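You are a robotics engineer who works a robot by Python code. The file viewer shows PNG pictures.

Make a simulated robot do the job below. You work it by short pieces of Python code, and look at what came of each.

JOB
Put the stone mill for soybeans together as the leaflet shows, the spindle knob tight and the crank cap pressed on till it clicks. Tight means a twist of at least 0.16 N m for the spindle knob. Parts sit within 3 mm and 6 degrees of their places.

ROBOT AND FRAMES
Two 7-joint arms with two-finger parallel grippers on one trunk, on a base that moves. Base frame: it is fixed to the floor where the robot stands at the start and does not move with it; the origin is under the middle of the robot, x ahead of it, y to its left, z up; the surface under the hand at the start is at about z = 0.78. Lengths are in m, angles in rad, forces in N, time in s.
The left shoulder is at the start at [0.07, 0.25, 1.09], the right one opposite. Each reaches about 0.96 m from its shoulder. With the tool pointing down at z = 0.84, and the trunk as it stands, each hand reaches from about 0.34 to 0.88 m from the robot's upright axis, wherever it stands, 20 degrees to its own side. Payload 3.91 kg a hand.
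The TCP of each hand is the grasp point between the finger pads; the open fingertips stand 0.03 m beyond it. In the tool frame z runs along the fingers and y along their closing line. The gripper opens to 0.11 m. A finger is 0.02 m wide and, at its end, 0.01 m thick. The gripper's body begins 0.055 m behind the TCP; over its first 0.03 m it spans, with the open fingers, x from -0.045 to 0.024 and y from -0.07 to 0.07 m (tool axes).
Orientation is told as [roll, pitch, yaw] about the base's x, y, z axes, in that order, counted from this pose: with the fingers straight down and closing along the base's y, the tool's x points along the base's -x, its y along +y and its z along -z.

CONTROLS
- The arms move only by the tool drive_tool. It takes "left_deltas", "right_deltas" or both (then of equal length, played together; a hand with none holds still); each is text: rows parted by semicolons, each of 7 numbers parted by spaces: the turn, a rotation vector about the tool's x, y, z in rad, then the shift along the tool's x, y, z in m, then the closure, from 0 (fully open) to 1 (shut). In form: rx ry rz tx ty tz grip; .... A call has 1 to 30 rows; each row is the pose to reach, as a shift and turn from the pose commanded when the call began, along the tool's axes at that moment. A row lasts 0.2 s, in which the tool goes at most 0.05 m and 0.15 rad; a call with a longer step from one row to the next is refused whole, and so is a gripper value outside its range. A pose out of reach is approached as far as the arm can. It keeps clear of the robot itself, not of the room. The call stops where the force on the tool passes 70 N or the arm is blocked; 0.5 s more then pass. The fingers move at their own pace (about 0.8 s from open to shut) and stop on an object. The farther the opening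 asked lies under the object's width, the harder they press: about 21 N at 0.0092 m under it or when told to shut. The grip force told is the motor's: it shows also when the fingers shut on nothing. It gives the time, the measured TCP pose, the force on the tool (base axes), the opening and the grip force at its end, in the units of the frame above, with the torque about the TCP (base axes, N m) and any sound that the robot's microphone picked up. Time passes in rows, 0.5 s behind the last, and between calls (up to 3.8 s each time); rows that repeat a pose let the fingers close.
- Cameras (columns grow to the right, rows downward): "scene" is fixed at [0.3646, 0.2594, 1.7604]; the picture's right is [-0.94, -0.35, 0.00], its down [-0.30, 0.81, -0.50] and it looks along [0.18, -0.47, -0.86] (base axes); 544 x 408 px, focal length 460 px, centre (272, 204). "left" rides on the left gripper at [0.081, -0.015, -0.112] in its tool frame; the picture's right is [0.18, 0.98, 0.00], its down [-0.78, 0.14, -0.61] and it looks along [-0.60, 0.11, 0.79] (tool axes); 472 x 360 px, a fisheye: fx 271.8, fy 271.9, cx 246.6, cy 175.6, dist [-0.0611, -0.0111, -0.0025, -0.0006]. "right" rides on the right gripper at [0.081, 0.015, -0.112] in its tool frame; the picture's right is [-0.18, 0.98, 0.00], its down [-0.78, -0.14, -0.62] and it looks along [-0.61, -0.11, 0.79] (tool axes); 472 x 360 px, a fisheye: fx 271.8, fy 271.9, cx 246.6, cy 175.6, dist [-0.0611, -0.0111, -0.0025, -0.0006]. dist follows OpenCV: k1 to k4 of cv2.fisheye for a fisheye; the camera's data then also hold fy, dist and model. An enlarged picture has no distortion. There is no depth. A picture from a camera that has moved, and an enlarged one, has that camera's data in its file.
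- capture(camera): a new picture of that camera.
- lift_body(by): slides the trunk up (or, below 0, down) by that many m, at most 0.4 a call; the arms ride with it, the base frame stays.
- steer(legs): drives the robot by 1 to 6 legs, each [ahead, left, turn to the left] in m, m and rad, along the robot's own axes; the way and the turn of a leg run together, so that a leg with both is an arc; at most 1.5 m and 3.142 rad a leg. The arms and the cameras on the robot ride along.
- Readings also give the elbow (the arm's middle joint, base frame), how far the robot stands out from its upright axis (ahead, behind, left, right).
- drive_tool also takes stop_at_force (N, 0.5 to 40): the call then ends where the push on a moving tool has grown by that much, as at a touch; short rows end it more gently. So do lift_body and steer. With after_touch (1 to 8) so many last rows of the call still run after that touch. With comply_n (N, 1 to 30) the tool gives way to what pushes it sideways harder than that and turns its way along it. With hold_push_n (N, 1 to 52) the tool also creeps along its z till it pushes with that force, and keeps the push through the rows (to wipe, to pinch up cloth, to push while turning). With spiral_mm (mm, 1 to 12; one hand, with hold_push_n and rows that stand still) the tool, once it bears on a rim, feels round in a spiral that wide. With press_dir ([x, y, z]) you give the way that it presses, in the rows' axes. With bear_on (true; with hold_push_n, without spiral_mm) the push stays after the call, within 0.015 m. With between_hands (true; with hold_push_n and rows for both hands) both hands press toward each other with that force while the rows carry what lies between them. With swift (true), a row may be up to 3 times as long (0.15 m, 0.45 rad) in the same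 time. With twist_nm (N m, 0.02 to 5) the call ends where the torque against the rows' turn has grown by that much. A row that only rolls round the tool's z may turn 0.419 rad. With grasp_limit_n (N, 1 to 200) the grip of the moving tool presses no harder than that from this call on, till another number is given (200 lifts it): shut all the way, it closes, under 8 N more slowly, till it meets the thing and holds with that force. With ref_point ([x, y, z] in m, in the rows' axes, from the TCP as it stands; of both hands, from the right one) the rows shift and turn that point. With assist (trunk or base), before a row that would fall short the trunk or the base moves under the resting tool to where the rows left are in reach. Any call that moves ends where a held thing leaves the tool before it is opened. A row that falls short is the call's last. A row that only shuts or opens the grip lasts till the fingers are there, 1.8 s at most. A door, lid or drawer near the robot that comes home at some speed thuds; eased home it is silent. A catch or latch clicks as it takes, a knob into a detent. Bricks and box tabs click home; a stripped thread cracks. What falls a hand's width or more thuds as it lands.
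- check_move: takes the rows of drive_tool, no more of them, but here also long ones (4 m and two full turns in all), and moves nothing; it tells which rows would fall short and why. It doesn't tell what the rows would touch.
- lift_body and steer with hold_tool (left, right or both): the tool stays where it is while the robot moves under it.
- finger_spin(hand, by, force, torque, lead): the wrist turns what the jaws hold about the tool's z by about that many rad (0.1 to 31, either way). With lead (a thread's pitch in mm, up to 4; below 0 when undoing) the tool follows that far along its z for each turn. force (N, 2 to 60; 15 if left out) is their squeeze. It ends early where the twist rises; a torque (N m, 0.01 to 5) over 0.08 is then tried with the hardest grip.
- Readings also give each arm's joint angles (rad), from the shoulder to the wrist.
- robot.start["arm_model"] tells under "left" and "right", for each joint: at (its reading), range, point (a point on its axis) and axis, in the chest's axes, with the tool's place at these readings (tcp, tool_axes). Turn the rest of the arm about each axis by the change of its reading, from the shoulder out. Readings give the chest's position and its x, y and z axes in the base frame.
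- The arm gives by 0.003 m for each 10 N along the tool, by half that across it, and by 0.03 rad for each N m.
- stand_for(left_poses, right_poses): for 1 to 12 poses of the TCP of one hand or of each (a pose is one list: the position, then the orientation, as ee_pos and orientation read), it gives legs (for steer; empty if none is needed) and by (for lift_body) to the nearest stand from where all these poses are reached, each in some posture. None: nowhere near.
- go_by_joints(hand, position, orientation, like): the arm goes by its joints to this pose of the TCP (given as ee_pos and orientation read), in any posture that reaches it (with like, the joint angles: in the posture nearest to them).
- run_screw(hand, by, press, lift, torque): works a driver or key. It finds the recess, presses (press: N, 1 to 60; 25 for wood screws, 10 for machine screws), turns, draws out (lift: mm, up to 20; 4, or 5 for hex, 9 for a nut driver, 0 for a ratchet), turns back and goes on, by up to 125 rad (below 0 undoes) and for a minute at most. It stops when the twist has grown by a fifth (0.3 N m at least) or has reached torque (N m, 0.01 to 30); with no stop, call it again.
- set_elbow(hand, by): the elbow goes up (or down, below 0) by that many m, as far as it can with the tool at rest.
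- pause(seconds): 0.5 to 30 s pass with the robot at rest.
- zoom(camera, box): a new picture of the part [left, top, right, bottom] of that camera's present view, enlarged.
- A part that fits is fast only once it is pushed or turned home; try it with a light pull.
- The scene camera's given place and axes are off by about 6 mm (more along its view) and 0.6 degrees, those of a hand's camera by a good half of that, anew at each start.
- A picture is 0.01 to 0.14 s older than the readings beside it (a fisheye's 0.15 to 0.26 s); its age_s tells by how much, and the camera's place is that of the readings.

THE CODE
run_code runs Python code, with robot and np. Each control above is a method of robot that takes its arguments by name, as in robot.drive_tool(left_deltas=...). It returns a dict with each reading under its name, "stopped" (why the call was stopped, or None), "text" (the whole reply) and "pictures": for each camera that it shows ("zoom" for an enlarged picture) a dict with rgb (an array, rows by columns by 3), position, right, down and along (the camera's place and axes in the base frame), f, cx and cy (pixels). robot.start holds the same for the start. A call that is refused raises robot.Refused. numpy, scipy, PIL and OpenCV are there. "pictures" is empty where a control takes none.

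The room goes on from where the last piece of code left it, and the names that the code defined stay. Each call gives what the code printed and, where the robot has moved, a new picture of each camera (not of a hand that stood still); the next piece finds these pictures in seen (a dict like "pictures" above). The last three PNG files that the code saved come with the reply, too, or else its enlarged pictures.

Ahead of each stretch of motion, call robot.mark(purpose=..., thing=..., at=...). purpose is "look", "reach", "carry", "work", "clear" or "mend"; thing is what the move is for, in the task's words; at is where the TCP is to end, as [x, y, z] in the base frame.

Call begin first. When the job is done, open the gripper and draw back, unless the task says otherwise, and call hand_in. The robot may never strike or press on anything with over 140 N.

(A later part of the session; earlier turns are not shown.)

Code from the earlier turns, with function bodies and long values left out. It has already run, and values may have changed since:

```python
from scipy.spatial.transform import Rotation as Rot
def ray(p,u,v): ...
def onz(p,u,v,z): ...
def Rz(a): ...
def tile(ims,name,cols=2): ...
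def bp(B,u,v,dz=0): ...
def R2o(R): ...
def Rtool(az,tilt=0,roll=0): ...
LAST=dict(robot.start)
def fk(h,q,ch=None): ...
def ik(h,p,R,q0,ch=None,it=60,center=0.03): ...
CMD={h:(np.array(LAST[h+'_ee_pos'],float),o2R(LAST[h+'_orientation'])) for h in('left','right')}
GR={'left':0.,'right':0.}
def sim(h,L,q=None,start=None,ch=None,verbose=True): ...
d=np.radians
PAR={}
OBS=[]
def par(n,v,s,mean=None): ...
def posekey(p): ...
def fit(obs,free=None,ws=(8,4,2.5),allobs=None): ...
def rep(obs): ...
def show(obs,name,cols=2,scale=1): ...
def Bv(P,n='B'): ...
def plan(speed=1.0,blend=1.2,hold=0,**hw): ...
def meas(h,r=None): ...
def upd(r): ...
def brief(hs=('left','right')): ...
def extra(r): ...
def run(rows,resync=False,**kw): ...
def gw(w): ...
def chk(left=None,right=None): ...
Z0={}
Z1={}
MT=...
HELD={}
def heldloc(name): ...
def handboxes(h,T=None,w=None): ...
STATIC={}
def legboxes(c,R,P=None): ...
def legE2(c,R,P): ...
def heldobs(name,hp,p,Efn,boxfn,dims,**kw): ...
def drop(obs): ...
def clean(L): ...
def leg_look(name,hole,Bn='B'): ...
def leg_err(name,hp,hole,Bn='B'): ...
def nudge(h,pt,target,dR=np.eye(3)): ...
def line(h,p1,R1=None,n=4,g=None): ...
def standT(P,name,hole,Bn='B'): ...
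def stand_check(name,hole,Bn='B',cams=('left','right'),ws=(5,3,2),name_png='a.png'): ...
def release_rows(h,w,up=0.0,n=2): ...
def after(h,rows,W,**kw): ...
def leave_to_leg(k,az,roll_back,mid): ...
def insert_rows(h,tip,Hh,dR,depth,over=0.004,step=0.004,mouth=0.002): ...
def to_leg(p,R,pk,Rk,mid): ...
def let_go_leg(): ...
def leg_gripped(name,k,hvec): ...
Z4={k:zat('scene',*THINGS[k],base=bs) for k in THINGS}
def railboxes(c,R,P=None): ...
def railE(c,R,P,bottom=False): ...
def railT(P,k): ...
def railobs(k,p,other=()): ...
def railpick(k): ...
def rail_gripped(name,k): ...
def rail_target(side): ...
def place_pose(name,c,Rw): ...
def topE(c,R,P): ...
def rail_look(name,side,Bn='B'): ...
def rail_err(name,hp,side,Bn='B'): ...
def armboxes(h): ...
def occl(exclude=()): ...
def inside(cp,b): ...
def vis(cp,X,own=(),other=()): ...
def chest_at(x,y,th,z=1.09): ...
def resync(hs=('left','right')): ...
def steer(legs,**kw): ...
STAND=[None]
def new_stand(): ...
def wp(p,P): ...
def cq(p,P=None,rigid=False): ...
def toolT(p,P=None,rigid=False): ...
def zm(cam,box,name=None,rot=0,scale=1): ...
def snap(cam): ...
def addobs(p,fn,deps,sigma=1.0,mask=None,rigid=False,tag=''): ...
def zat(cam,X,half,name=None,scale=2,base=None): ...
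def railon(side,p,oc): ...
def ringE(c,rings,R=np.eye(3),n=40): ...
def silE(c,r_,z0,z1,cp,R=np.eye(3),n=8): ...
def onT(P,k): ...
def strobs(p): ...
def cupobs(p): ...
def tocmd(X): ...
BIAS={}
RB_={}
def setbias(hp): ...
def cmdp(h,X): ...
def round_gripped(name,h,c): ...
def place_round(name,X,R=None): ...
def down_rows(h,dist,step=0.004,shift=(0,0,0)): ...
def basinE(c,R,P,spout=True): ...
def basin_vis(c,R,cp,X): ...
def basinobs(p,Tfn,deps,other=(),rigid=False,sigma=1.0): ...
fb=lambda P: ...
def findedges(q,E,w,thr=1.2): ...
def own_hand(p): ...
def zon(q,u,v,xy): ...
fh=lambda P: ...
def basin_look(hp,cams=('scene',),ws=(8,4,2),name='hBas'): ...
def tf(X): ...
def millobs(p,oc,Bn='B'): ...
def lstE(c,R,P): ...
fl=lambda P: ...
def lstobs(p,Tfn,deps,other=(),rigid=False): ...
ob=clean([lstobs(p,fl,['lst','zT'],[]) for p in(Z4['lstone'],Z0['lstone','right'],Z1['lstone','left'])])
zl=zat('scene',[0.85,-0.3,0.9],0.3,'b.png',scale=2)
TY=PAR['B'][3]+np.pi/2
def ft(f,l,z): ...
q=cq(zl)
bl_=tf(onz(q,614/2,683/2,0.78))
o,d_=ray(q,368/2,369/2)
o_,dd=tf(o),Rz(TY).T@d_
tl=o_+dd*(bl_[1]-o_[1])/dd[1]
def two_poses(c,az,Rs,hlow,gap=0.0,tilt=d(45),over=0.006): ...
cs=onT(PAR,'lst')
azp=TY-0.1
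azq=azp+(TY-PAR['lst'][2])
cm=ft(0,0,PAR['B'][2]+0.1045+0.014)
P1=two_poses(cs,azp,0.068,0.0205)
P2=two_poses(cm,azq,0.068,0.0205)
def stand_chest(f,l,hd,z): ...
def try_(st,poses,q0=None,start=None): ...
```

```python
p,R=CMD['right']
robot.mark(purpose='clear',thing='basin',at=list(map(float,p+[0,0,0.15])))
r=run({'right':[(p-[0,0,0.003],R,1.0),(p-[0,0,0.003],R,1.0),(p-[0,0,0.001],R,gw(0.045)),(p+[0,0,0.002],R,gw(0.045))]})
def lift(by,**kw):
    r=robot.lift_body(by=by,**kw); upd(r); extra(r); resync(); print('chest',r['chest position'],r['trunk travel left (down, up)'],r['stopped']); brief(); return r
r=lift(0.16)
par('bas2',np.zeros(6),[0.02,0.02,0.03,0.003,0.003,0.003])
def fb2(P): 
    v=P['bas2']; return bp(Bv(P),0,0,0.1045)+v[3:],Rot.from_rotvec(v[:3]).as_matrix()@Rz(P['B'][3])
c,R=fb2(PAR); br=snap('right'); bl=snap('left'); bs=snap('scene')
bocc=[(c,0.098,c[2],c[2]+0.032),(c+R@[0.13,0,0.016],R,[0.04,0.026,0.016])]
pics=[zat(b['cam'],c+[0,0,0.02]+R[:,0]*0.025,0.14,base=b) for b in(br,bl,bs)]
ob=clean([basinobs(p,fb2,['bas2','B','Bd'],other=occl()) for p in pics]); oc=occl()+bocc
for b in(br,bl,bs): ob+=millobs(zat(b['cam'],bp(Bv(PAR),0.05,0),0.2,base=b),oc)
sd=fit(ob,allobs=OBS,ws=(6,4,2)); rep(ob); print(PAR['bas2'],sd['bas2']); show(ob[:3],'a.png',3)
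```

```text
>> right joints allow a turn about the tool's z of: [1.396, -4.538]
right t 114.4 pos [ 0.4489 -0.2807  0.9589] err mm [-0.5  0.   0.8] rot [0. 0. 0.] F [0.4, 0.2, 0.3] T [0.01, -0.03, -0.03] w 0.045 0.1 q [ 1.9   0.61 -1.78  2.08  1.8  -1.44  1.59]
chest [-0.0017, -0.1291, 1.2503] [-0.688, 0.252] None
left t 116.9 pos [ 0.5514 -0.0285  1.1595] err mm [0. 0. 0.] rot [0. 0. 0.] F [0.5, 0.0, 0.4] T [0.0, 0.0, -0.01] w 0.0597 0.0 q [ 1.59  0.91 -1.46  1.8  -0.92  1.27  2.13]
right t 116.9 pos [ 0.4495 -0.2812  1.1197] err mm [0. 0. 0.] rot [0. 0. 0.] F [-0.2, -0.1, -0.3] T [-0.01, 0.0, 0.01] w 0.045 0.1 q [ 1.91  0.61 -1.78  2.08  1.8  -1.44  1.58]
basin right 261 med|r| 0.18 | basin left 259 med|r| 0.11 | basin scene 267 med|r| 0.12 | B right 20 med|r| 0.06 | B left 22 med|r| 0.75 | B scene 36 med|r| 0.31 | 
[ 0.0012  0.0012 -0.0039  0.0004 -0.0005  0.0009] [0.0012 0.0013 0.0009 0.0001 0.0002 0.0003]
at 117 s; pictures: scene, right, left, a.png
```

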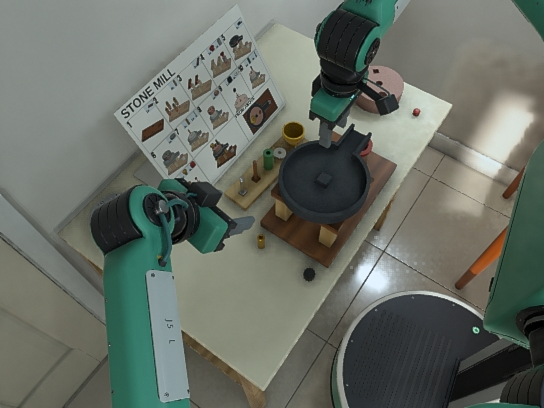

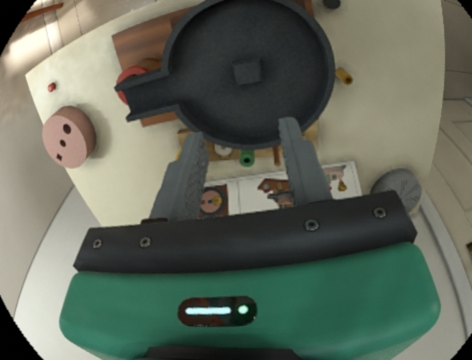

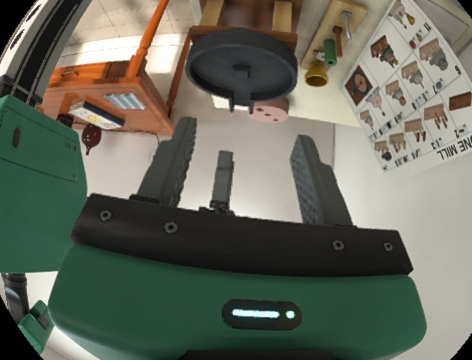

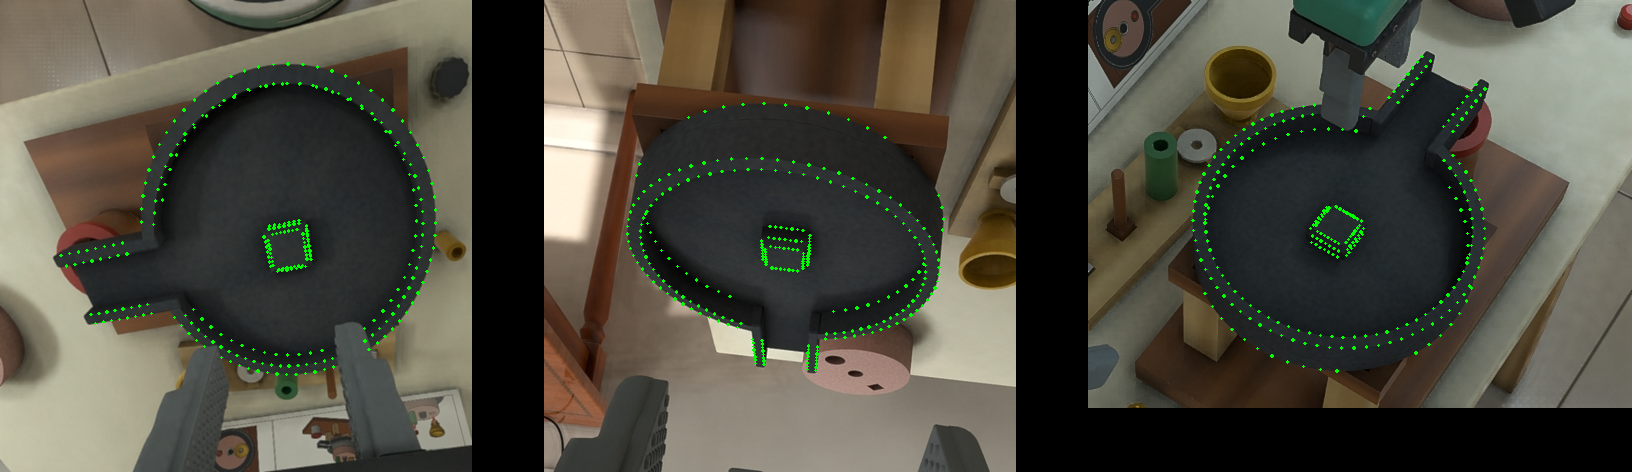

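```python
STATIC['basin']=bocc
q=cq(bs)
for uv in[(459,288),(505,197),(379,229),(263,407),(440,150),(497,178)]:
    X=onz(q,*uv,0.0); print(uv,X.round(3),tf(X).round(3))
robot.mark(purpose='reach',thing='lower stone',at=list(map(float,P1['right'][0])))
r=steer([[0.077,0.163,0.0]]); new_stand(); print(tf([*LAST['robot x, y, heading'][:2],0]))
```

```text
(459, 288) [-0.111 -0.581  0.   ] [-0.469 -0.431  0.   ]
(505, 197) [-0.232 -1.079  0.   ] [-0.463 -0.943  0.   ]
(379, 229) [ 0.253 -0.726  0.   ] [-0.08  -0.482  0.   ]
(263, 407) [0.463 0.104 0.   ] [-0.082  0.375  0.   ]
(440, 150) [ 0.086 -1.235  0.   ] [-0.116 -1.016  0.   ]
(497, 178) [-0.186 -1.169  0.   ] [-0.396 -1.019  0.   ]
base [0.084, 0.0237, -0.101] chest [0.0901, 0.0253, 1.2505] None
left t 119.0 pos [0.6438 0.1281 1.1611] err mm [0. 0. 0.] rot [0. 0. 0.] F [0.0, 0.0, 0.5] T [0.01, -0.01, 0.01] w 0.0597 0.0 q [ 1.59  0.91 -1.46  1.81 -0.92  1.27  2.13]
right t 119.0 pos [ 0.5413 -0.1241  1.1196] err mm [0. 0. 0.] rot [0. 0. 0.] F [-0.5, -0.6, -0.1] T [-0.02, 0.03, 0.05] w 0.045 0.0 q [ 1.91  0.61 -1.78  2.08  1.8  -1.44  1.59]
[-0.4293  0.2033  0.    ]
at 119 s; pictures: scene, right, left
```

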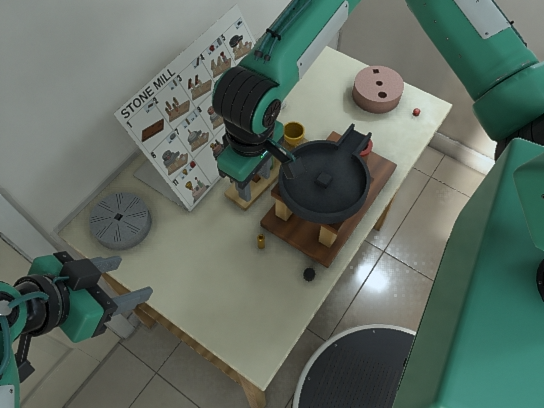

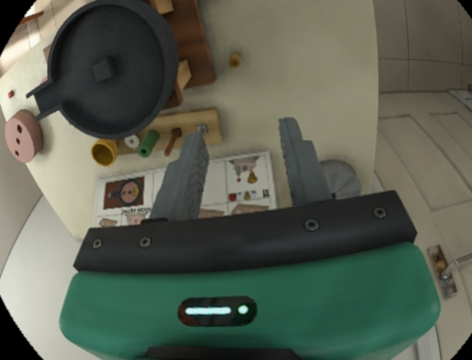

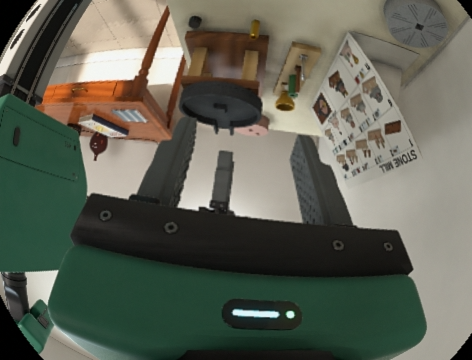

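```python
lean=np.radians(30.3); Ll=np.hypot(0.151,0.2585)
Rlf=Rz(TY)@np.array([[np.cos(lean),0,np.sin(lean)],[0,1,0],[-np.sin(lean),0,np.cos(lean)]])
ROOM={'leaflet':(ft(0.2608+0.0755,-0.0325,0.78+0.129),Rlf,[0.002,0.2075,Ll/2]),'wall':(ft(0.49+0.1,0,1.0),Rz(TY),[0.1,2,1]),'table':(ft(0.178,-0.05,0.76),Rz(TY),[0.303,0.457,0.0192]),
 'rack':(ft(0.17,-0.02,0.825),Rz(TY),[0.035,0.135,0.05]),'basin':(ft(0,0,0),0.098,0.80,0.944),'spout':(ft(0,-0.13,0.928),Rz(TY),[0.026,0.04,0.016])}
def sdist(b,X):
    if len(b)==3:
        dd=np.abs((X-b[0])@b[1])-np.array(b[2])
    else:
        dd=np.c_[np.linalg.norm(X[:,:2]-np.array(b[0][:2]),axis=1)-b[1],np.abs(X[:,2]-(b[2]+b[3])/2)-(b[3]-b[2])/2]
    return np.linalg.norm(np.maximum(dd,0),axis=1)+np.minimum(dd.max(1),0)
g_=np.linspace(-1,1,7); GRID=np.array([[a,b,c] for a in g_ for b in g_ for c in g_ if max(abs(a),abs(b),abs(c))==1])
def handpts(h,p,R,w,fingers=True):
    Bx=handboxes(h,(p,R),w); Bx=Bx if fingers else Bx[4:]
    Rc_=R@MT[h][0]; Bx=Bx+[(p+R@MT[h][1]-Rc_[:,2]*0.014,Rc_,[0.022,0.022,0.018])]
    return np.vstack([c+(GRID*np.array(hf))@R_.T for c,R_,hf in Bx])
def clear(h,rows,room=None,fingers=True):
    room=room or ROOM; best={}
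    for i,(p,R,g) in enumerate(rows):
        X=handpts(h,p+BIAS.get(h,0),R,0.11*(1-g),fingers)
        for k,b in room.items():
            m=sdist(b,X).min()
            if k not in best or m<best[k][0]: best[k]=(round(float(m),3),i)
    print(h,len(rows),'rows; clearance',{k:v for k,v in best.items() if v[0]<0.08})
br=snap('right'); bl=snap('left'); bs=snap('scene'); oc=occl(('basin',))
ob=clean([basinobs(zat(b['cam'],ft(0,-0.02,0.93),0.14,base=b),fb2,['bas2','B','Bd'],other=oc) for b in(br,bl)])
ob+=clean([lstobs(zat('left',onT(PAR,'lst')+[0,0,0.02],0.085,base=bl),fl,['lst','zT'],[])])
sd=fit(ob,free=[STAND[0],posekey(br),posekey(bl)],ws=(12,6,3)); sd=fit(ob,allobs=OBS,ws=(2,)); rep(ob); print(PAR[STAND[0]],PAR['lst'])
setbias(br); setbias(bl); print(BIAS)
cs=onT(PAR,'lst'); Pg=two_poses(cs,azp,0.068,0.0205,gap=0.007); Wp={}
for hn in Pg:
    p,R=Pg[hn]; Wp[hn]=[(cmdp(hn,p-R[:,2]*0.10+[0,0,0.05]),R,1.0),(cmdp(hn,p-R[:,2]*0.06+[0,0,0.01]),R,1.0)]
chk(left=Wp['left'],right=Wp['right'])
pl=plan(**Wp)
for hn in pl: clear(hn,pl[hn]); clear(hn,[(cmdp(hn,Pg[hn][0]),Pg[hn][1],1.0)]); sim(hn,Wp[hn])
```

```text
basin right 251 med|r| 0.12 | basin left 242 med|r| 0.14 | lst left 111 med|r| 0.11 | 
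[-0.001   0.0003  0.0006  0.0001  0.0016  0.0003] [ 0.8812 -0.085  -0.1234]
{'right': array([0.0012, 0.0013, 0.0012]), 'left': array([ 0.0001,  0.0018, -0.002 ])}
left 6 rows: right 6 rows: every row is in reach
left 16 rows; clearance {'table': (0.072, 15)}
left 1 rows; clearance {'table': (0.02, 0)}
[0.829 0.023 0.95 ] [ 1.11  0.46 -1.34  1.53 -2.59  1.04  2.52] err 0.000 elbow [0.53 0.39 1.09]
[0.855 0.013 0.882] [ 1.03  0.37 -1.33  1.32 -2.65  0.9   2.47] err 0.000 elbow [0.52 0.36 1.06]
right 16 rows; clearance {'leaflet': (0.029, 15), 'table': (0.072, 15), 'rack': (0.048, 15)}
right 1 rows; clearance {'leaflet': (0.013, 0), 'table': (0.02, 0), 'rack': (0.015, 0)}
[ 0.769 -0.136  0.947] [ 1.4   0.42 -1.78  1.64  0.58 -1.34  0.15] err 0.000 elbow [ 0.48 -0.41  1.18]
[ 0.796 -0.146  0.878] [ 1.2   0.39 -1.66  1.45  0.43 -1.25  0.05] err 0.000 elbow [ 0.47 -0.39  1.11]
at 119 s; pictures: scene, 437_zoom.png, 438_zoom.png, 439_zoom.png
```

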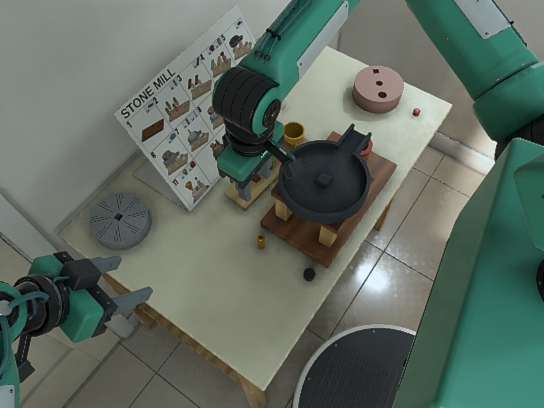

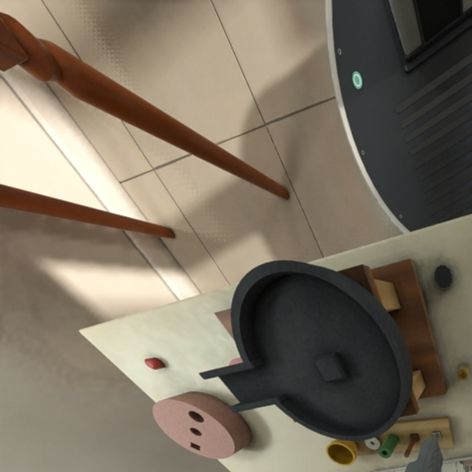

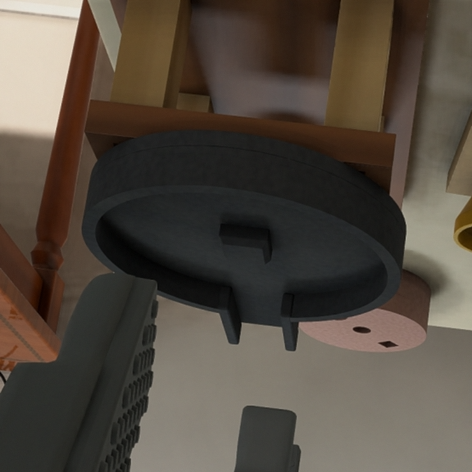

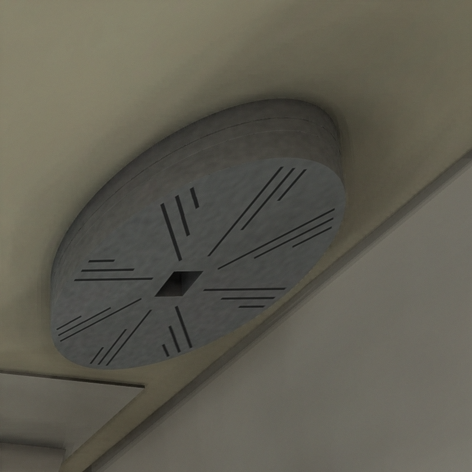

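```python
r=run(pl)
br=snap('right'); bl=snap('left'); bs=snap('scene'); oc=occl()
print('elbows',tf(LAST['left_elbow']),tf(LAST['right_elbow']))
ob=clean([lstobs(zat(b['cam'],cs+[0,0,0.02],0.09,base=b),fl,['lst','zT'],oc) for b in(br,bl,bs)])
sd=fit(ob,allobs=OBS,ws=(8,4,2)); rep(ob); print(PAR['lst'],PAR[STAND[0]],PAR[posekey(br)],PAR[posekey(bl)]); show(ob,'a.png',3)
setbias(br); setbias(bl); print(BIAS,[Rot.from_matrix(v).as_rotvec() for v in RB_.values()])
```

```text
>> left joints allow a turn about the tool's z of: [6.283, -0.873] / right joints allow a turn about the tool's z of: [4.014, -3.665]
left t 123.3 pos [0.8553 0.0121 0.8808] err mm [ 0.2 -1.1 -0.9] rot [ 0.001 -0.001  0.003] F [0.2, 0.1, -0.2] T [0.0, 0.0, 0.03] w 0.0 15.1 q [ 1.28  0.39 -1.74  1.35 -2.56  0.79  2.77]
right t 123.3 pos [ 0.7953 -0.1462  0.8767] err mm [-0.4 -0.2 -1.7] rot [ 0.007  0.001 -0.003] F [0.9, -0.5, 0.9] T [0.02, 0.0, -0.04] w 0.0 15.9 q [ 1.54  0.28 -2.17  1.48  0.68 -1.07  0.39]
elbows [-0.0597  0.6511  1.1384] [ 0.0745 -0.065   1.2275]
lst right 33 med|r| 0.20 | lst left 47 med|r| 0.20 | lst scene 42 med|r| 0.11 | 
[ 0.8812 -0.0848 -0.1226] [-0.0014  0.0007  0.0003 -0.0006  0.0014  0.0001] [-0.0003  0.0009 -0.0001  0.0013  0.0002 -0.0005] [-0.0004  0.0005 -0.0001  0.0005  0.0004  0.0009]
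{'right': array([-0.0002,  0.0017, -0.0001]), 'left': array([-0.001 ,  0.001 , -0.0021])} [array([ 0.0042,  0.0015, -0.0022]), array([-0.0036, -0.0008,  0.0038])]
at 123 s; pictures: scene, right, left, a.png
```

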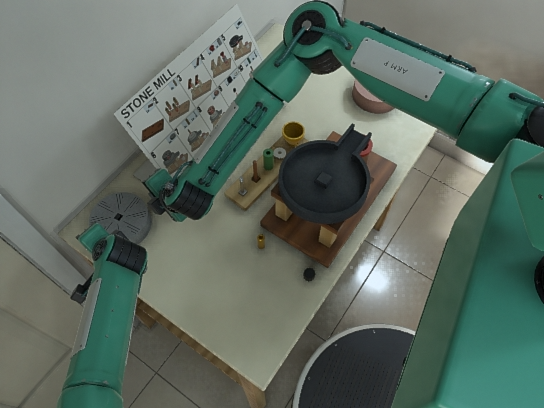

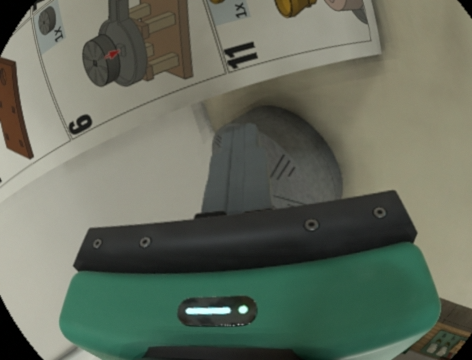

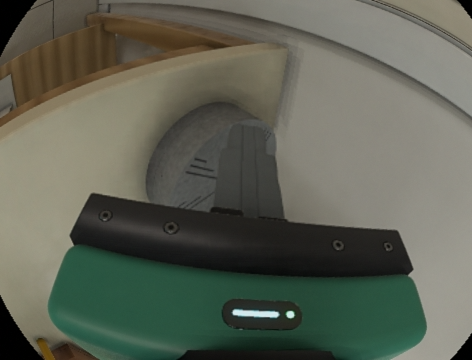

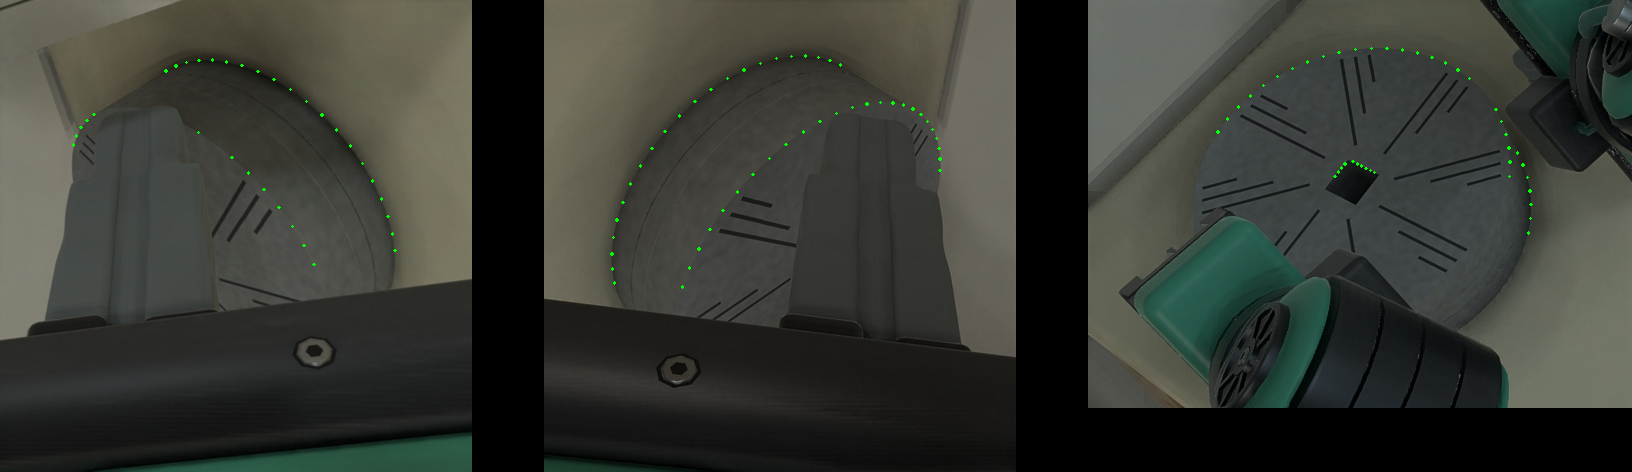

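```python
def toe(P,a):
    out={}
    for hn,(p,R) in P.items():
        tip=p+R[:,2]*0.022; R2=R@Rot.from_rotvec([0,-a,0]).as_matrix(); out[hn]=(tip-R2[:,2]*0.022,R2)
    return out
cs=onT(PAR,'lst'); Pg=toe(two_poses(cs,azp,0.068,0.0215,gap=0.0045),0.02); Pg2=toe(two_poses(cs,azp,0.068,0.0215,gap=0.003),0.02); Wp={}
for hn in Pg:
    p,R=Pg[hn]; R=RB_[hn].T@R; Wp[hn]=[(cmdp(hn,p-R[:,2]*0.02),R,1.0),(cmdp(hn,Pg2[hn][0]),R,1.0)]
pl=plan(speed=0.4,**Wp)
for hn in pl: clear(hn,pl[hn])
r=run(pl,stop_at_force=8)
br=snap('right'); bl=snap('left'); bs=snap('scene'); oc=occl()
ob=clean([lstobs(zat(b['cam'],cs+[0,0,0.02],0.09,base=b),fl,['lst','zT'],oc) for b in(br,bl,bs)])
sd=fit(ob,allobs=OBS,ws=(5,2)); rep(ob); print(PAR['lst'])
for b in(bl,br):
    tp,tR=toolT(b); print(b['cam'],'tip rel. stone',Rz(azp).T@(tp+tR[:,2]*0.0315-cs),'x axis',Rz(azp).T@tR[:,0])
show(ob,'a.png',3)
```

```text
left 5 rows; clearance {'table': (0.021, 4)}
right 5 rows; clearance {'leaflet': (0.015, 3), 'table': (0.021, 4), 'rack': (0.016, 4)}
>> left joints allow a turn about the tool's z of: [6.283, -1.047] / right joints allow a turn about the tool's z of: [4.014, -3.491]
left t 126.6 pos [ 0.8967 -0.0047  0.8304] err mm [ 1.9 -0.9 -0.1] rot [ 0.001  0.    -0.001] F [0.2, -1.0, 0.2] T [0.0, 0.01, -0.01] w 0.0 16.0 q [ 1.22  0.26 -1.74  1.05 -2.48  0.61  2.65]
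right t 126.6 pos [ 0.8387 -0.1575  0.8267] err mm [ 0.5 -0.1 -1.8] rot [-0.003  0.006 -0.003] F [1.3, 0.0, -1.1] T [-0.01, -0.01, 0.04] w 0.0 16.7 q [ 1.43  0.22 -2.17  1.23  0.65 -0.93  0.32]
lst right 9 med|r| 0.37 | lst left 12 med|r| 0.13 | lst scene 26 med|r| 0.16 | 
[ 0.8811 -0.0849 -0.1224]
left tip rel. stone [0.0066 0.0825 0.0274] x axis [ 0.0181  0.9998 -0.0116]
right tip rel. stone [ 0.0064 -0.0806  0.0258] x axis [ 0.0124 -0.9999 -0.0078]
at 127 s; pictures: scene, right, left, a.png
```

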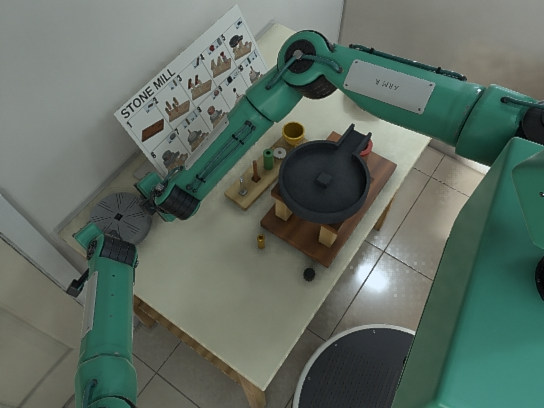

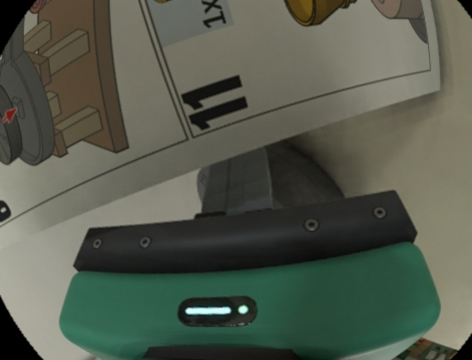

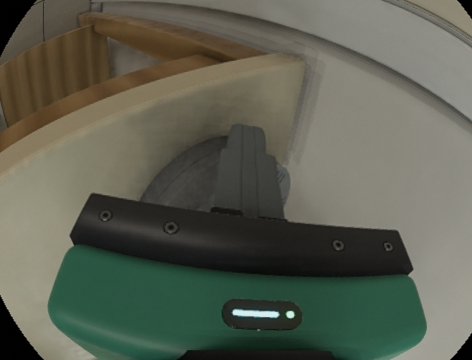

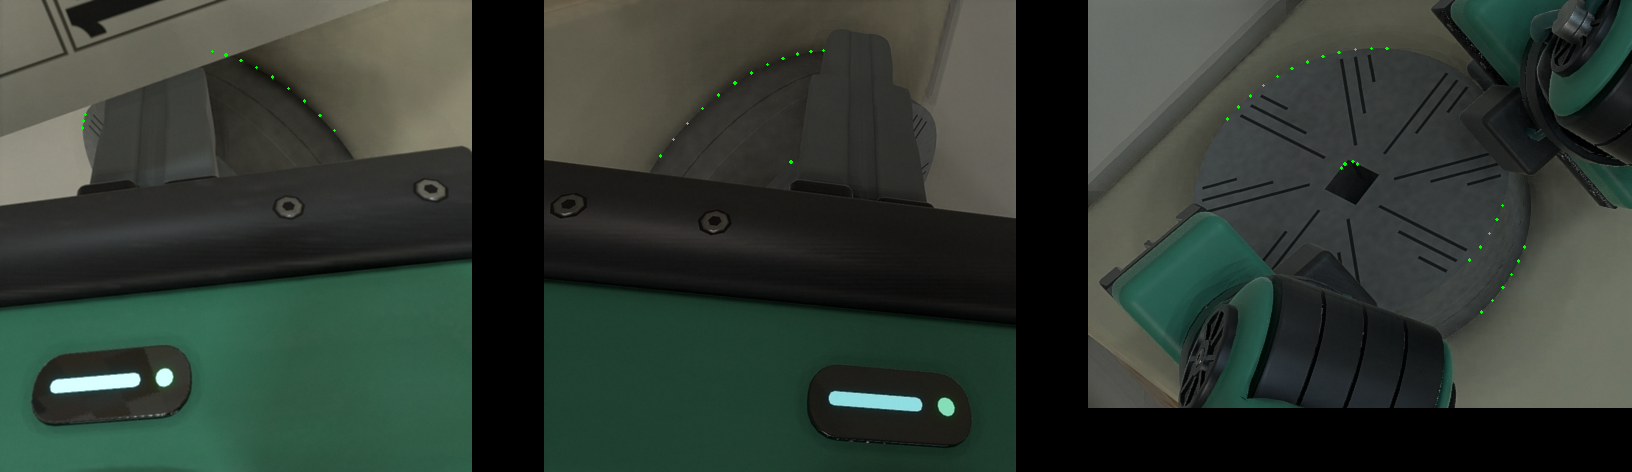

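```python
def handboxes(h,T=None,w=None):
    p,R=T or meas(h); w=LAST[h+'_grip_width'] if w is None else w; L=[]
    for s_ in(1,-1):
        L.append((p+R@[0,s_*(w/2+0.0056),0.019],R,[0.010,0.0042,0.012]))
        L.append((p+R@[0,s_*(w/2+0.0085),-0.024],R,[0.011,0.007,0.031]))
    L.append((p+R@[0,0,-0.085],R,[0.024,0.072,0.03]))
    L.append((p+R@[-0.035,0,-0.10],R,[0.011,0.02,0.025]))
    L.append((p+R@[0,0,-0.17],R,[0.04,0.04,0.07]))
    return L
def two_rows(path,ref,extra_={}):
    """path: list of (shift of the point ref, world turn dR about it); returns kwargs of drive_tool"""
    kw={}
    for hn in('left','right'):
        Rc_=CMD[hn][1]; e=np.array(extra_.get(hn,np.zeros(3)))
        kw[hn+'_deltas']='; '.join(' '.join('%.5f'%v for v in np.r_[Rc_.T@Rot.from_matrix(dR).as_rotvec(),Rc_.T@(np.array(s_)+e),1.0]) for s_,dR in path)
    kw['ref_point']=[float(v) for v in CMD['right'][1].T@(ref-meas('right')[0])]
    return kw
def mid(): return (meas('left')[0]+meas('right')[0])/2
def two(path,force=28,extra_={},**kw):
    m=mid(); a=two_rows(path,m,extra_)
    if force: a.update(between_hands=True,hold_push_n=force)
    r=robot.drive_tool(**a,**kw); upd(r); extra(r)
    for hn in('left','right'):
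        R=path[-1][1]@CMD[hn][1] if not r['stopped'] else meas(hn)[1]
        CMD[hn]=(meas(hn)[0],R)
    brief(); print('mid moved',mid()-m,'span',np.linalg.norm(meas('left')[0]-meas('right')[0]),'sum F',np.add(LAST['left_force'],LAST['right_force']),r['stopped']); return r
I3=np.eye(3)
robot.mark(purpose='work',thing='lower stone',at=list(map(float,meas('right')[0])))
r=two([(np.zeros(3),I3)]*7,extra_={'right':[0,0,0.0018],'left':[0,0,0.0003]})
br=snap('right'); bl=snap('left'); bs=snap('scene'); oc=occl()
par('lst1',PAR['lst'],0.01); fl1=lambda P:(onT(P,'lst1'),Rz(P['lst1'][2]))
ob=clean([lstobs(zat(b['cam'],cs+[0,0,0.02],0.09,base=b),fl1,['lst1','zT'],oc) for b in(br,bl,bs)])
sd=fit(ob,free=['lst1',posekey(br),posekey(bl)],ws=(8,4,2)); rep(ob); print(PAR['lst1']-PAR['lst']); drop(ob)
for b in(bl,br):
    tp,tR=toolT(b); print(b['cam'],'tip rel. stone',Rz(azp).T@(tp+tR[:,2]*0.0315-onT(PAR,'lst1')),'x axis',Rz(azp).T@tR[:,0])
show(ob,'a.png',3)
```

```text
>> left joints allow a turn about the tool's z of: [2.967, -0.873] / right joints allow a turn about the tool's z of: [2.618, -2.967]
left t 128.1 pos [ 0.8947 -0.0085  0.8307] err mm [0. 0. 0.] rot [ 0.02  -0.005  0.022] F [6.6, 27.3, 1.5] T [0.33, 0.01, 0.24] w 0.0 15.0 q [ 1.22  0.24 -1.74  1.04 -2.52  0.65  2.68]
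right t 128.1 pos [ 0.8429 -0.1538  0.8294] err mm [0. 0. 0.] rot [-0.02   0.006 -0.028] F [-10.7, -27.3, 0.9] T [-0.27, 0.12, -0.38] w 0.0 15.8 q [ 1.42  0.2  -2.16  1.19  0.68 -0.96  0.3 ]
mid moved [ 0.0011 -0.      0.0015] span 0.15426282766758817 sum F [-4.1  0.   2.4] None
lst right 9 med|r| 0.13 | lst left 16 med|r| 0.19 | lst scene 16 med|r| 0.09 | 
[ 0.0018  0.0001 -0.    ]
left tip rel. stone [0.0053 0.0775 0.0277] x axis [-0.005   1.      0.0084]
right tip rel. stone [ 0.0065 -0.0768  0.0292] x axis [-0.0114 -0.9999  0.0109]
at 128 s; pictures: scene, right, left, a.png
```

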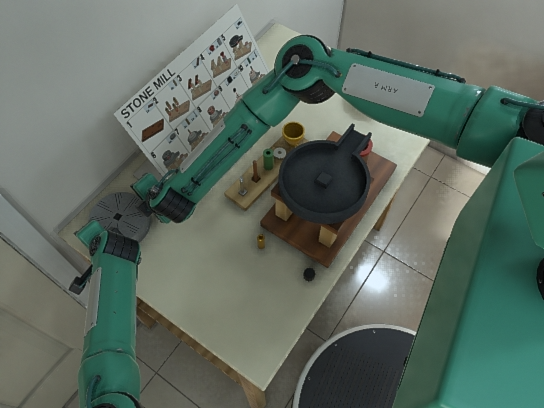

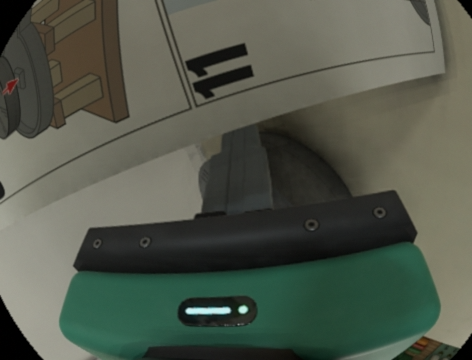

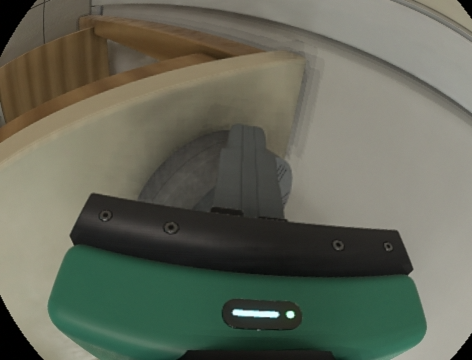

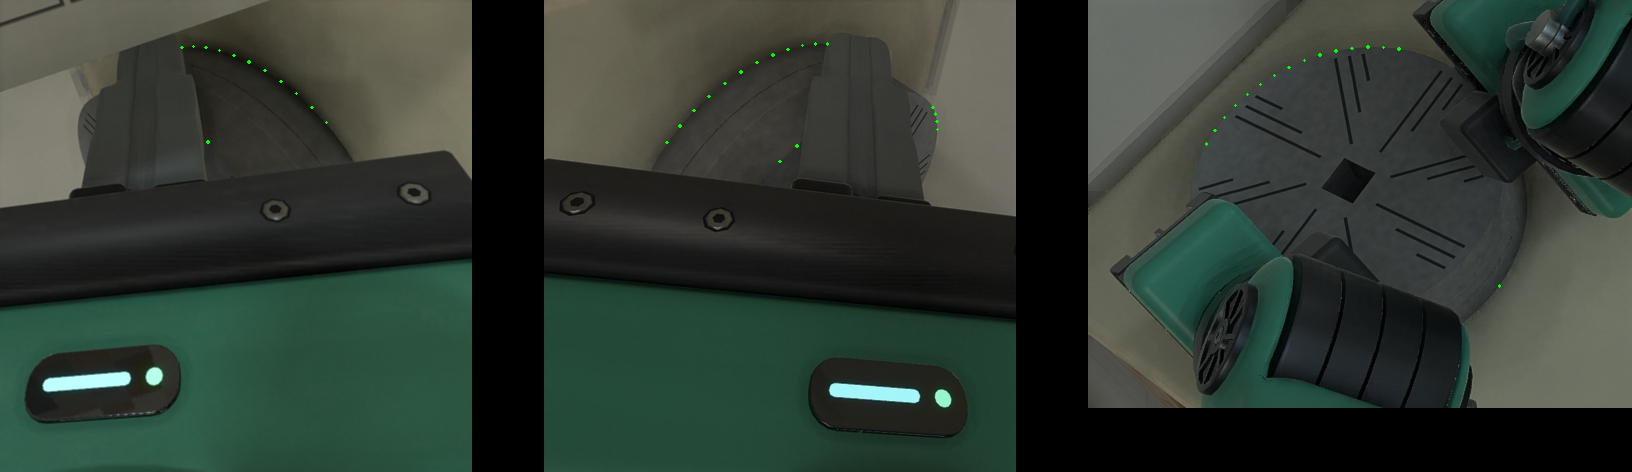

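```python
def two(path,force=28,toe_=0.0,**kw):
    m=mid(); a={}; Rend={}
    for hn in('left','right'):
        Rc_=CMD[hn][1]; p,R=meas(hn); f=p+R@[-0.01,0,0.02]; dT=Rot.from_rotvec(-toe_*R[:,1]).as_matrix(); e=f+dT@(m-f)-m; L=[]
        for s_,dR in path:
            L.append(' '.join('%.5f'%v for v in np.r_[Rc_.T@Rot.from_matrix(dR@dT).as_rotvec(),Rc_.T@(np.array(s_)+dR@e),1.0]))
        a[hn+'_deltas']='; '.join(L); Rend[hn]=dR@dT@Rc_
    a['ref_point']=[float(v) for v in CMD['right'][1].T@(m-meas('right')[0])]
    if kw.pop('check',False): return print(robot.check_move(**a)['text'])
    if force: a.update(between_hands=True,hold_push_n=force)
    r=robot.drive_tool(**a,**kw); upd(r); extra(r)
    for hn in('left','right'): CMD[hn]=(meas(hn)[0],Rend[hn] if not r['stopped'] else meas(hn)[1])
    brief(); print('mid moved',mid()-m,'span',np.linalg.norm(meas('left')[0]-meas('right')[0]),'sum F',np.add(LAST['left_force'],LAST['right_force']),r['stopped']); contact(); return r
def contact():
    l=meas('left')[0]-meas('right')[0]; az=np.arctan2(l[1],l[0])-np.pi/2
    for hn,s_ in(('left',1),('right',-1)):
        F=Rz(az).T@LAST[hn+'_force']; T=Rz(az).T@LAST[hn+'_torque']; rl=-s_*0.01
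        if abs(F[1])>5: print(' ',hn,'F',F.round(1),'contact from TCP (h,z) mm',np.round([1000*(T[2]+rl*F[0])/F[1],1000*(rl*F[2]-T[0])/F[1]],1),'twist',round(T[1],3),end='')
    print()
robot.mark(purpose='carry',thing='lower stone',at=list(map(float,P2['right'][0])))
z_=lambda z:(np.array([0,0,z]),I3)
r=two([z_(0),z_(0),z_(0.002),z_(0.005),z_(0.009),z_(0.012),z_(0.012),z_(0.012)],toe_=0.016)
def free_pose(name,c,R,sg=(0.1,0.1,0.03,0.004,0.004,0.004)):
    HELD[name]=(np.array(c,float),R); par(name,np.zeros(6),sg)
    return lambda P:(HELD[name][0]+P[name][3:],Rot.from_rotvec(P[name][:3]).as_matrix()@HELD[name][1])
def hands_only(): return handboxes('left')+handboxes('right')
br=snap('right'); bl=snap('left'); bs=snap('scene'); oc=hands_only()
f=free_pose('ls_a',onT(PAR,'lst1')+[0,0,0.011],Rz(PAR['lst'][2]))
ob=clean([lstobs(zat(b['cam'],cs+[0,0,0.03],0.09,base=b),f,['ls_a'],oc) for b in(br,bl,bs)])
sd=fit(ob,free=['ls_a',posekey(br),posekey(bl)],ws=(12,8,4,2)); rep(ob); print(PAR['ls_a'],sd['ls_a']); drop(ob); show(ob,'a.png',3)
```

```text
>> left joints allow a turn about the tool's z of: [3.142, -1.047] / right joints allow a turn about the tool's z of: [4.014, -3.491]
left t 129.9 pos [ 0.8949 -0.0068  0.8378] err mm [0. 0. 0.] rot [ 0.026 -0.001  0.023] F [8.0, 26.5, -5.9] T [0.43, -0.04, 0.25] w 0.0 15.4 q [ 1.23  0.26 -1.73  1.07 -2.49  0.66  2.66]
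right t 129.9 pos [ 0.8439 -0.1534  0.8353] err mm [0. 0. 0.] rot [-0.024  0.017 -0.031] F [-7.1, -25.8, -7.7] T [-0.42, 0.25, -0.47] w 0.0 16.0 q [ 1.44  0.21 -2.15  1.22  0.69 -0.96  0.3 ]
mid moved [0.0006 0.001  0.0065] span 0.15523791418335922 sum F [  0.9   0.7 -13.6] None
  left F [-1.2 27.7 -5.9] contact from TCP (h,z) mm [  9.5 -13. ] twist 0.104  right F [  1.8 -26.7  -7.7] contact from TCP (h,z) mm [ 16.9 -15. ] twist 0.098
lst right 15 med|r| 0.24 | lst left 21 med|r| 0.06 | lst scene 58 med|r| 0.13 | 
[ 0.0018  0.0072  0.0108  0.0007  0.0008 -0.0043] [0.0046 0.0032 0.019  0.0004 0.0003 0.0006]
at 130 s; pictures: scene, right, left, a.png
```

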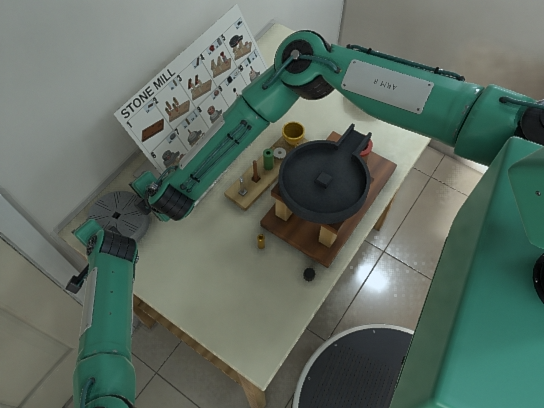

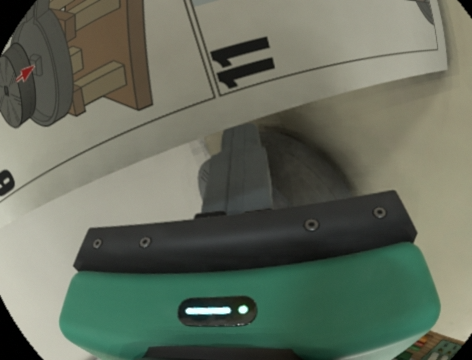

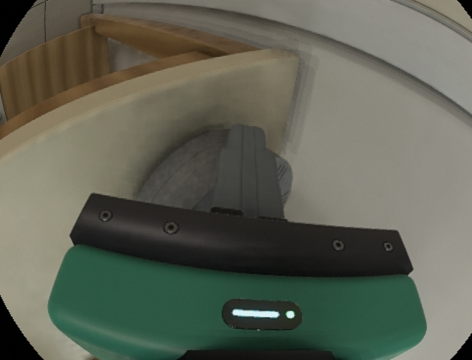

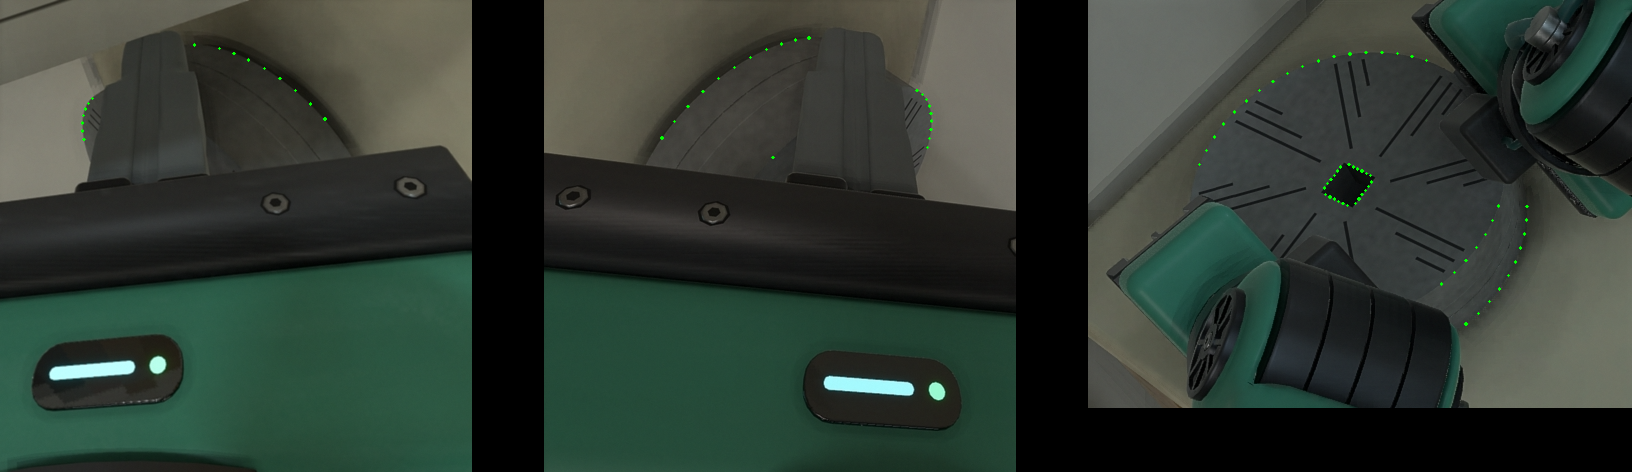

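```python
def objpath(W,speed=0.6,blend=2.0):
    """W: list of (shift, yaw) of the middle; returns rows (shift,dR)"""
    CMD['obj']=(np.zeros(3),I3); GR['obj']=1.0
    rows=plan(speed=speed,blend=blend,obj=[(np.array(s_,float),Rz(a) if np.isscalar(a) else a) for s_,a in W])['obj']
    return [(p,R) for p,R,g in rows]
def two_clear(path,c,Rs,Hs):
    m=mid()
    for hn in('left','right'):
        p,R=meas(hn); b=BIAS[hn]; BIAS[hn]=np.zeros(3); clear(hn,[(m+s_+dR@(p-m),dR@R,1.0) for s_,dR in path]); BIAS[hn]=b
c,R=f(PAR); rx,ry,rh=LAST['robot x, y, heading']; rp=np.array([rx,ry,0])
rel=Rz(rh).T@(c-rp); print('stone rel. robot',rel)
tgt_stand=ft(-0.58,0.01,0); th=TY-0.03
cb,Rbas=fb2(PAR); yaw_need=np.arctan2(Rbas[1,0],Rbas[0,0])+np.pi/2-np.arctan2(R[1,0],R[0,0]); print('yaw needed',yaw_need,'turn',th-rh)
rel2=Rz(th).T@(np.r_[cb[:2],0.972]-tgt_stand); c2=rp+Rz(rh)@rel2; a=yaw_need-(th-rh); print(rel2,tf(c2),a)
off=c-mid(); shift=c2-Rz(a)@off-mid()
path=objpath([(Rz(TY)@[-0.02,0.003,0.07],0),(shift,a)]); print(len(path))
two(path,check=True); two(path+[(shift-[0,0,0.045],Rz(a))],check=True); two_clear(path,c,0.068,0.04)
leg=Rz(rh).T@(tgt_stand-rp); print(leg,th-rh)
```

```text
stone rel. robot [ 0.8065 -0.0264  0.786 ]
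yaw needed -0.14286916334781843 turn -0.17893415347229388
[0.5806 0.0071 0.972 ] [0.1438 0.2963 0.972 ] 0.03606499012447545
13
every row is in reach
every row is in reach
left 13 rows; clearance {'table': (0.039, 0)}
right 13 rows; clearance {'leaflet': (0.021, 0), 'table': (0.036, 0), 'rack': (0.032, 0)}
[-0.1776 -0.1686  0.    ] -0.17893415347229388
at 130 s; pictures: scene
```

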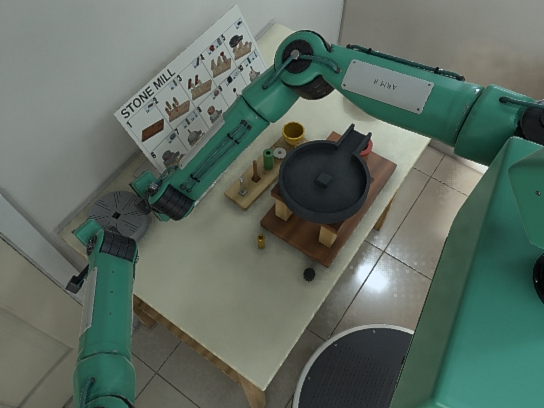

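```python
m0=mid(); r=two(path)
br=snap('right'); bl=snap('left'); bs=snap('scene'); oc=hands_only()
f=free_pose('ls_b',mid()+Rz(a)@(c-m0),Rz(a)@R); cc=f(PAR)[0]
ob=clean([lstobs(zat(b['cam'],cc+[0,0,0.02],0.09,base=b),f,['ls_b'],oc) for b in(br,bl,bs)])
sd=fit(ob,free=['ls_b',posekey(br),posekey(bl)],ws=(12,8,4,2)); rep(ob); print(PAR['ls_b'],sd['ls_b'],f(PAR)[0],f(PAR)[1][:,2]); drop(ob); show(ob,'a.png',3)
```

```text
>> left joints allow a turn about the tool's z of: [6.283, -0.698] / right joints allow a turn about the tool's z of: [4.014, -4.014]
left t 133.0 pos [0.6724 0.0488 1.0256] err mm [0. 0. 0.] rot [ 0.021 -0.002  0.024] F [7.1, 27.7, -5.3] T [0.43, -0.06, 0.27] w 0.0 15.3 q [ 1.32  0.65 -1.54  2.13 -2.57  1.35  2.92]
right t 133.0 pos [ 0.6246 -0.0992  1.0222] err mm [0. 0. 0.] rot [-0.024  0.017 -0.026] F [-7.0, -28.0, -9.0] T [-0.49, 0.35, -0.65] w 0.0 15.8 q [ 1.72  0.39 -1.99  2.13  0.78 -1.55  0.52]
mid moved [-0.2209  0.0549  0.1874] span 0.15556477750442094 sum F [  0.1  -0.3 -14.3] None
  left F [-1.8 28.5 -5.3] contact from TCP (h,z) mm [ 10.1 -13.1] twist 0.075  right F [  1.9 -28.8  -9. ] contact from TCP (h,z) mm [ 21.9 -16.8] twist 0.182
lst right 13 med|r| 0.11 | lst left 18 med|r| 0.15 | lst scene 54 med|r| 0.12 | 
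[ 0.0142 -0.0018 -0.0035 -0.0008  0.0001 -0.0005] [0.0041 0.0037 0.0187 0.0003 0.0003 0.0005] [ 0.662  -0.0285  0.9728] [ 0.0055 -0.0157  0.9999]
at 133 s; pictures: scene, right, left, a.png
```

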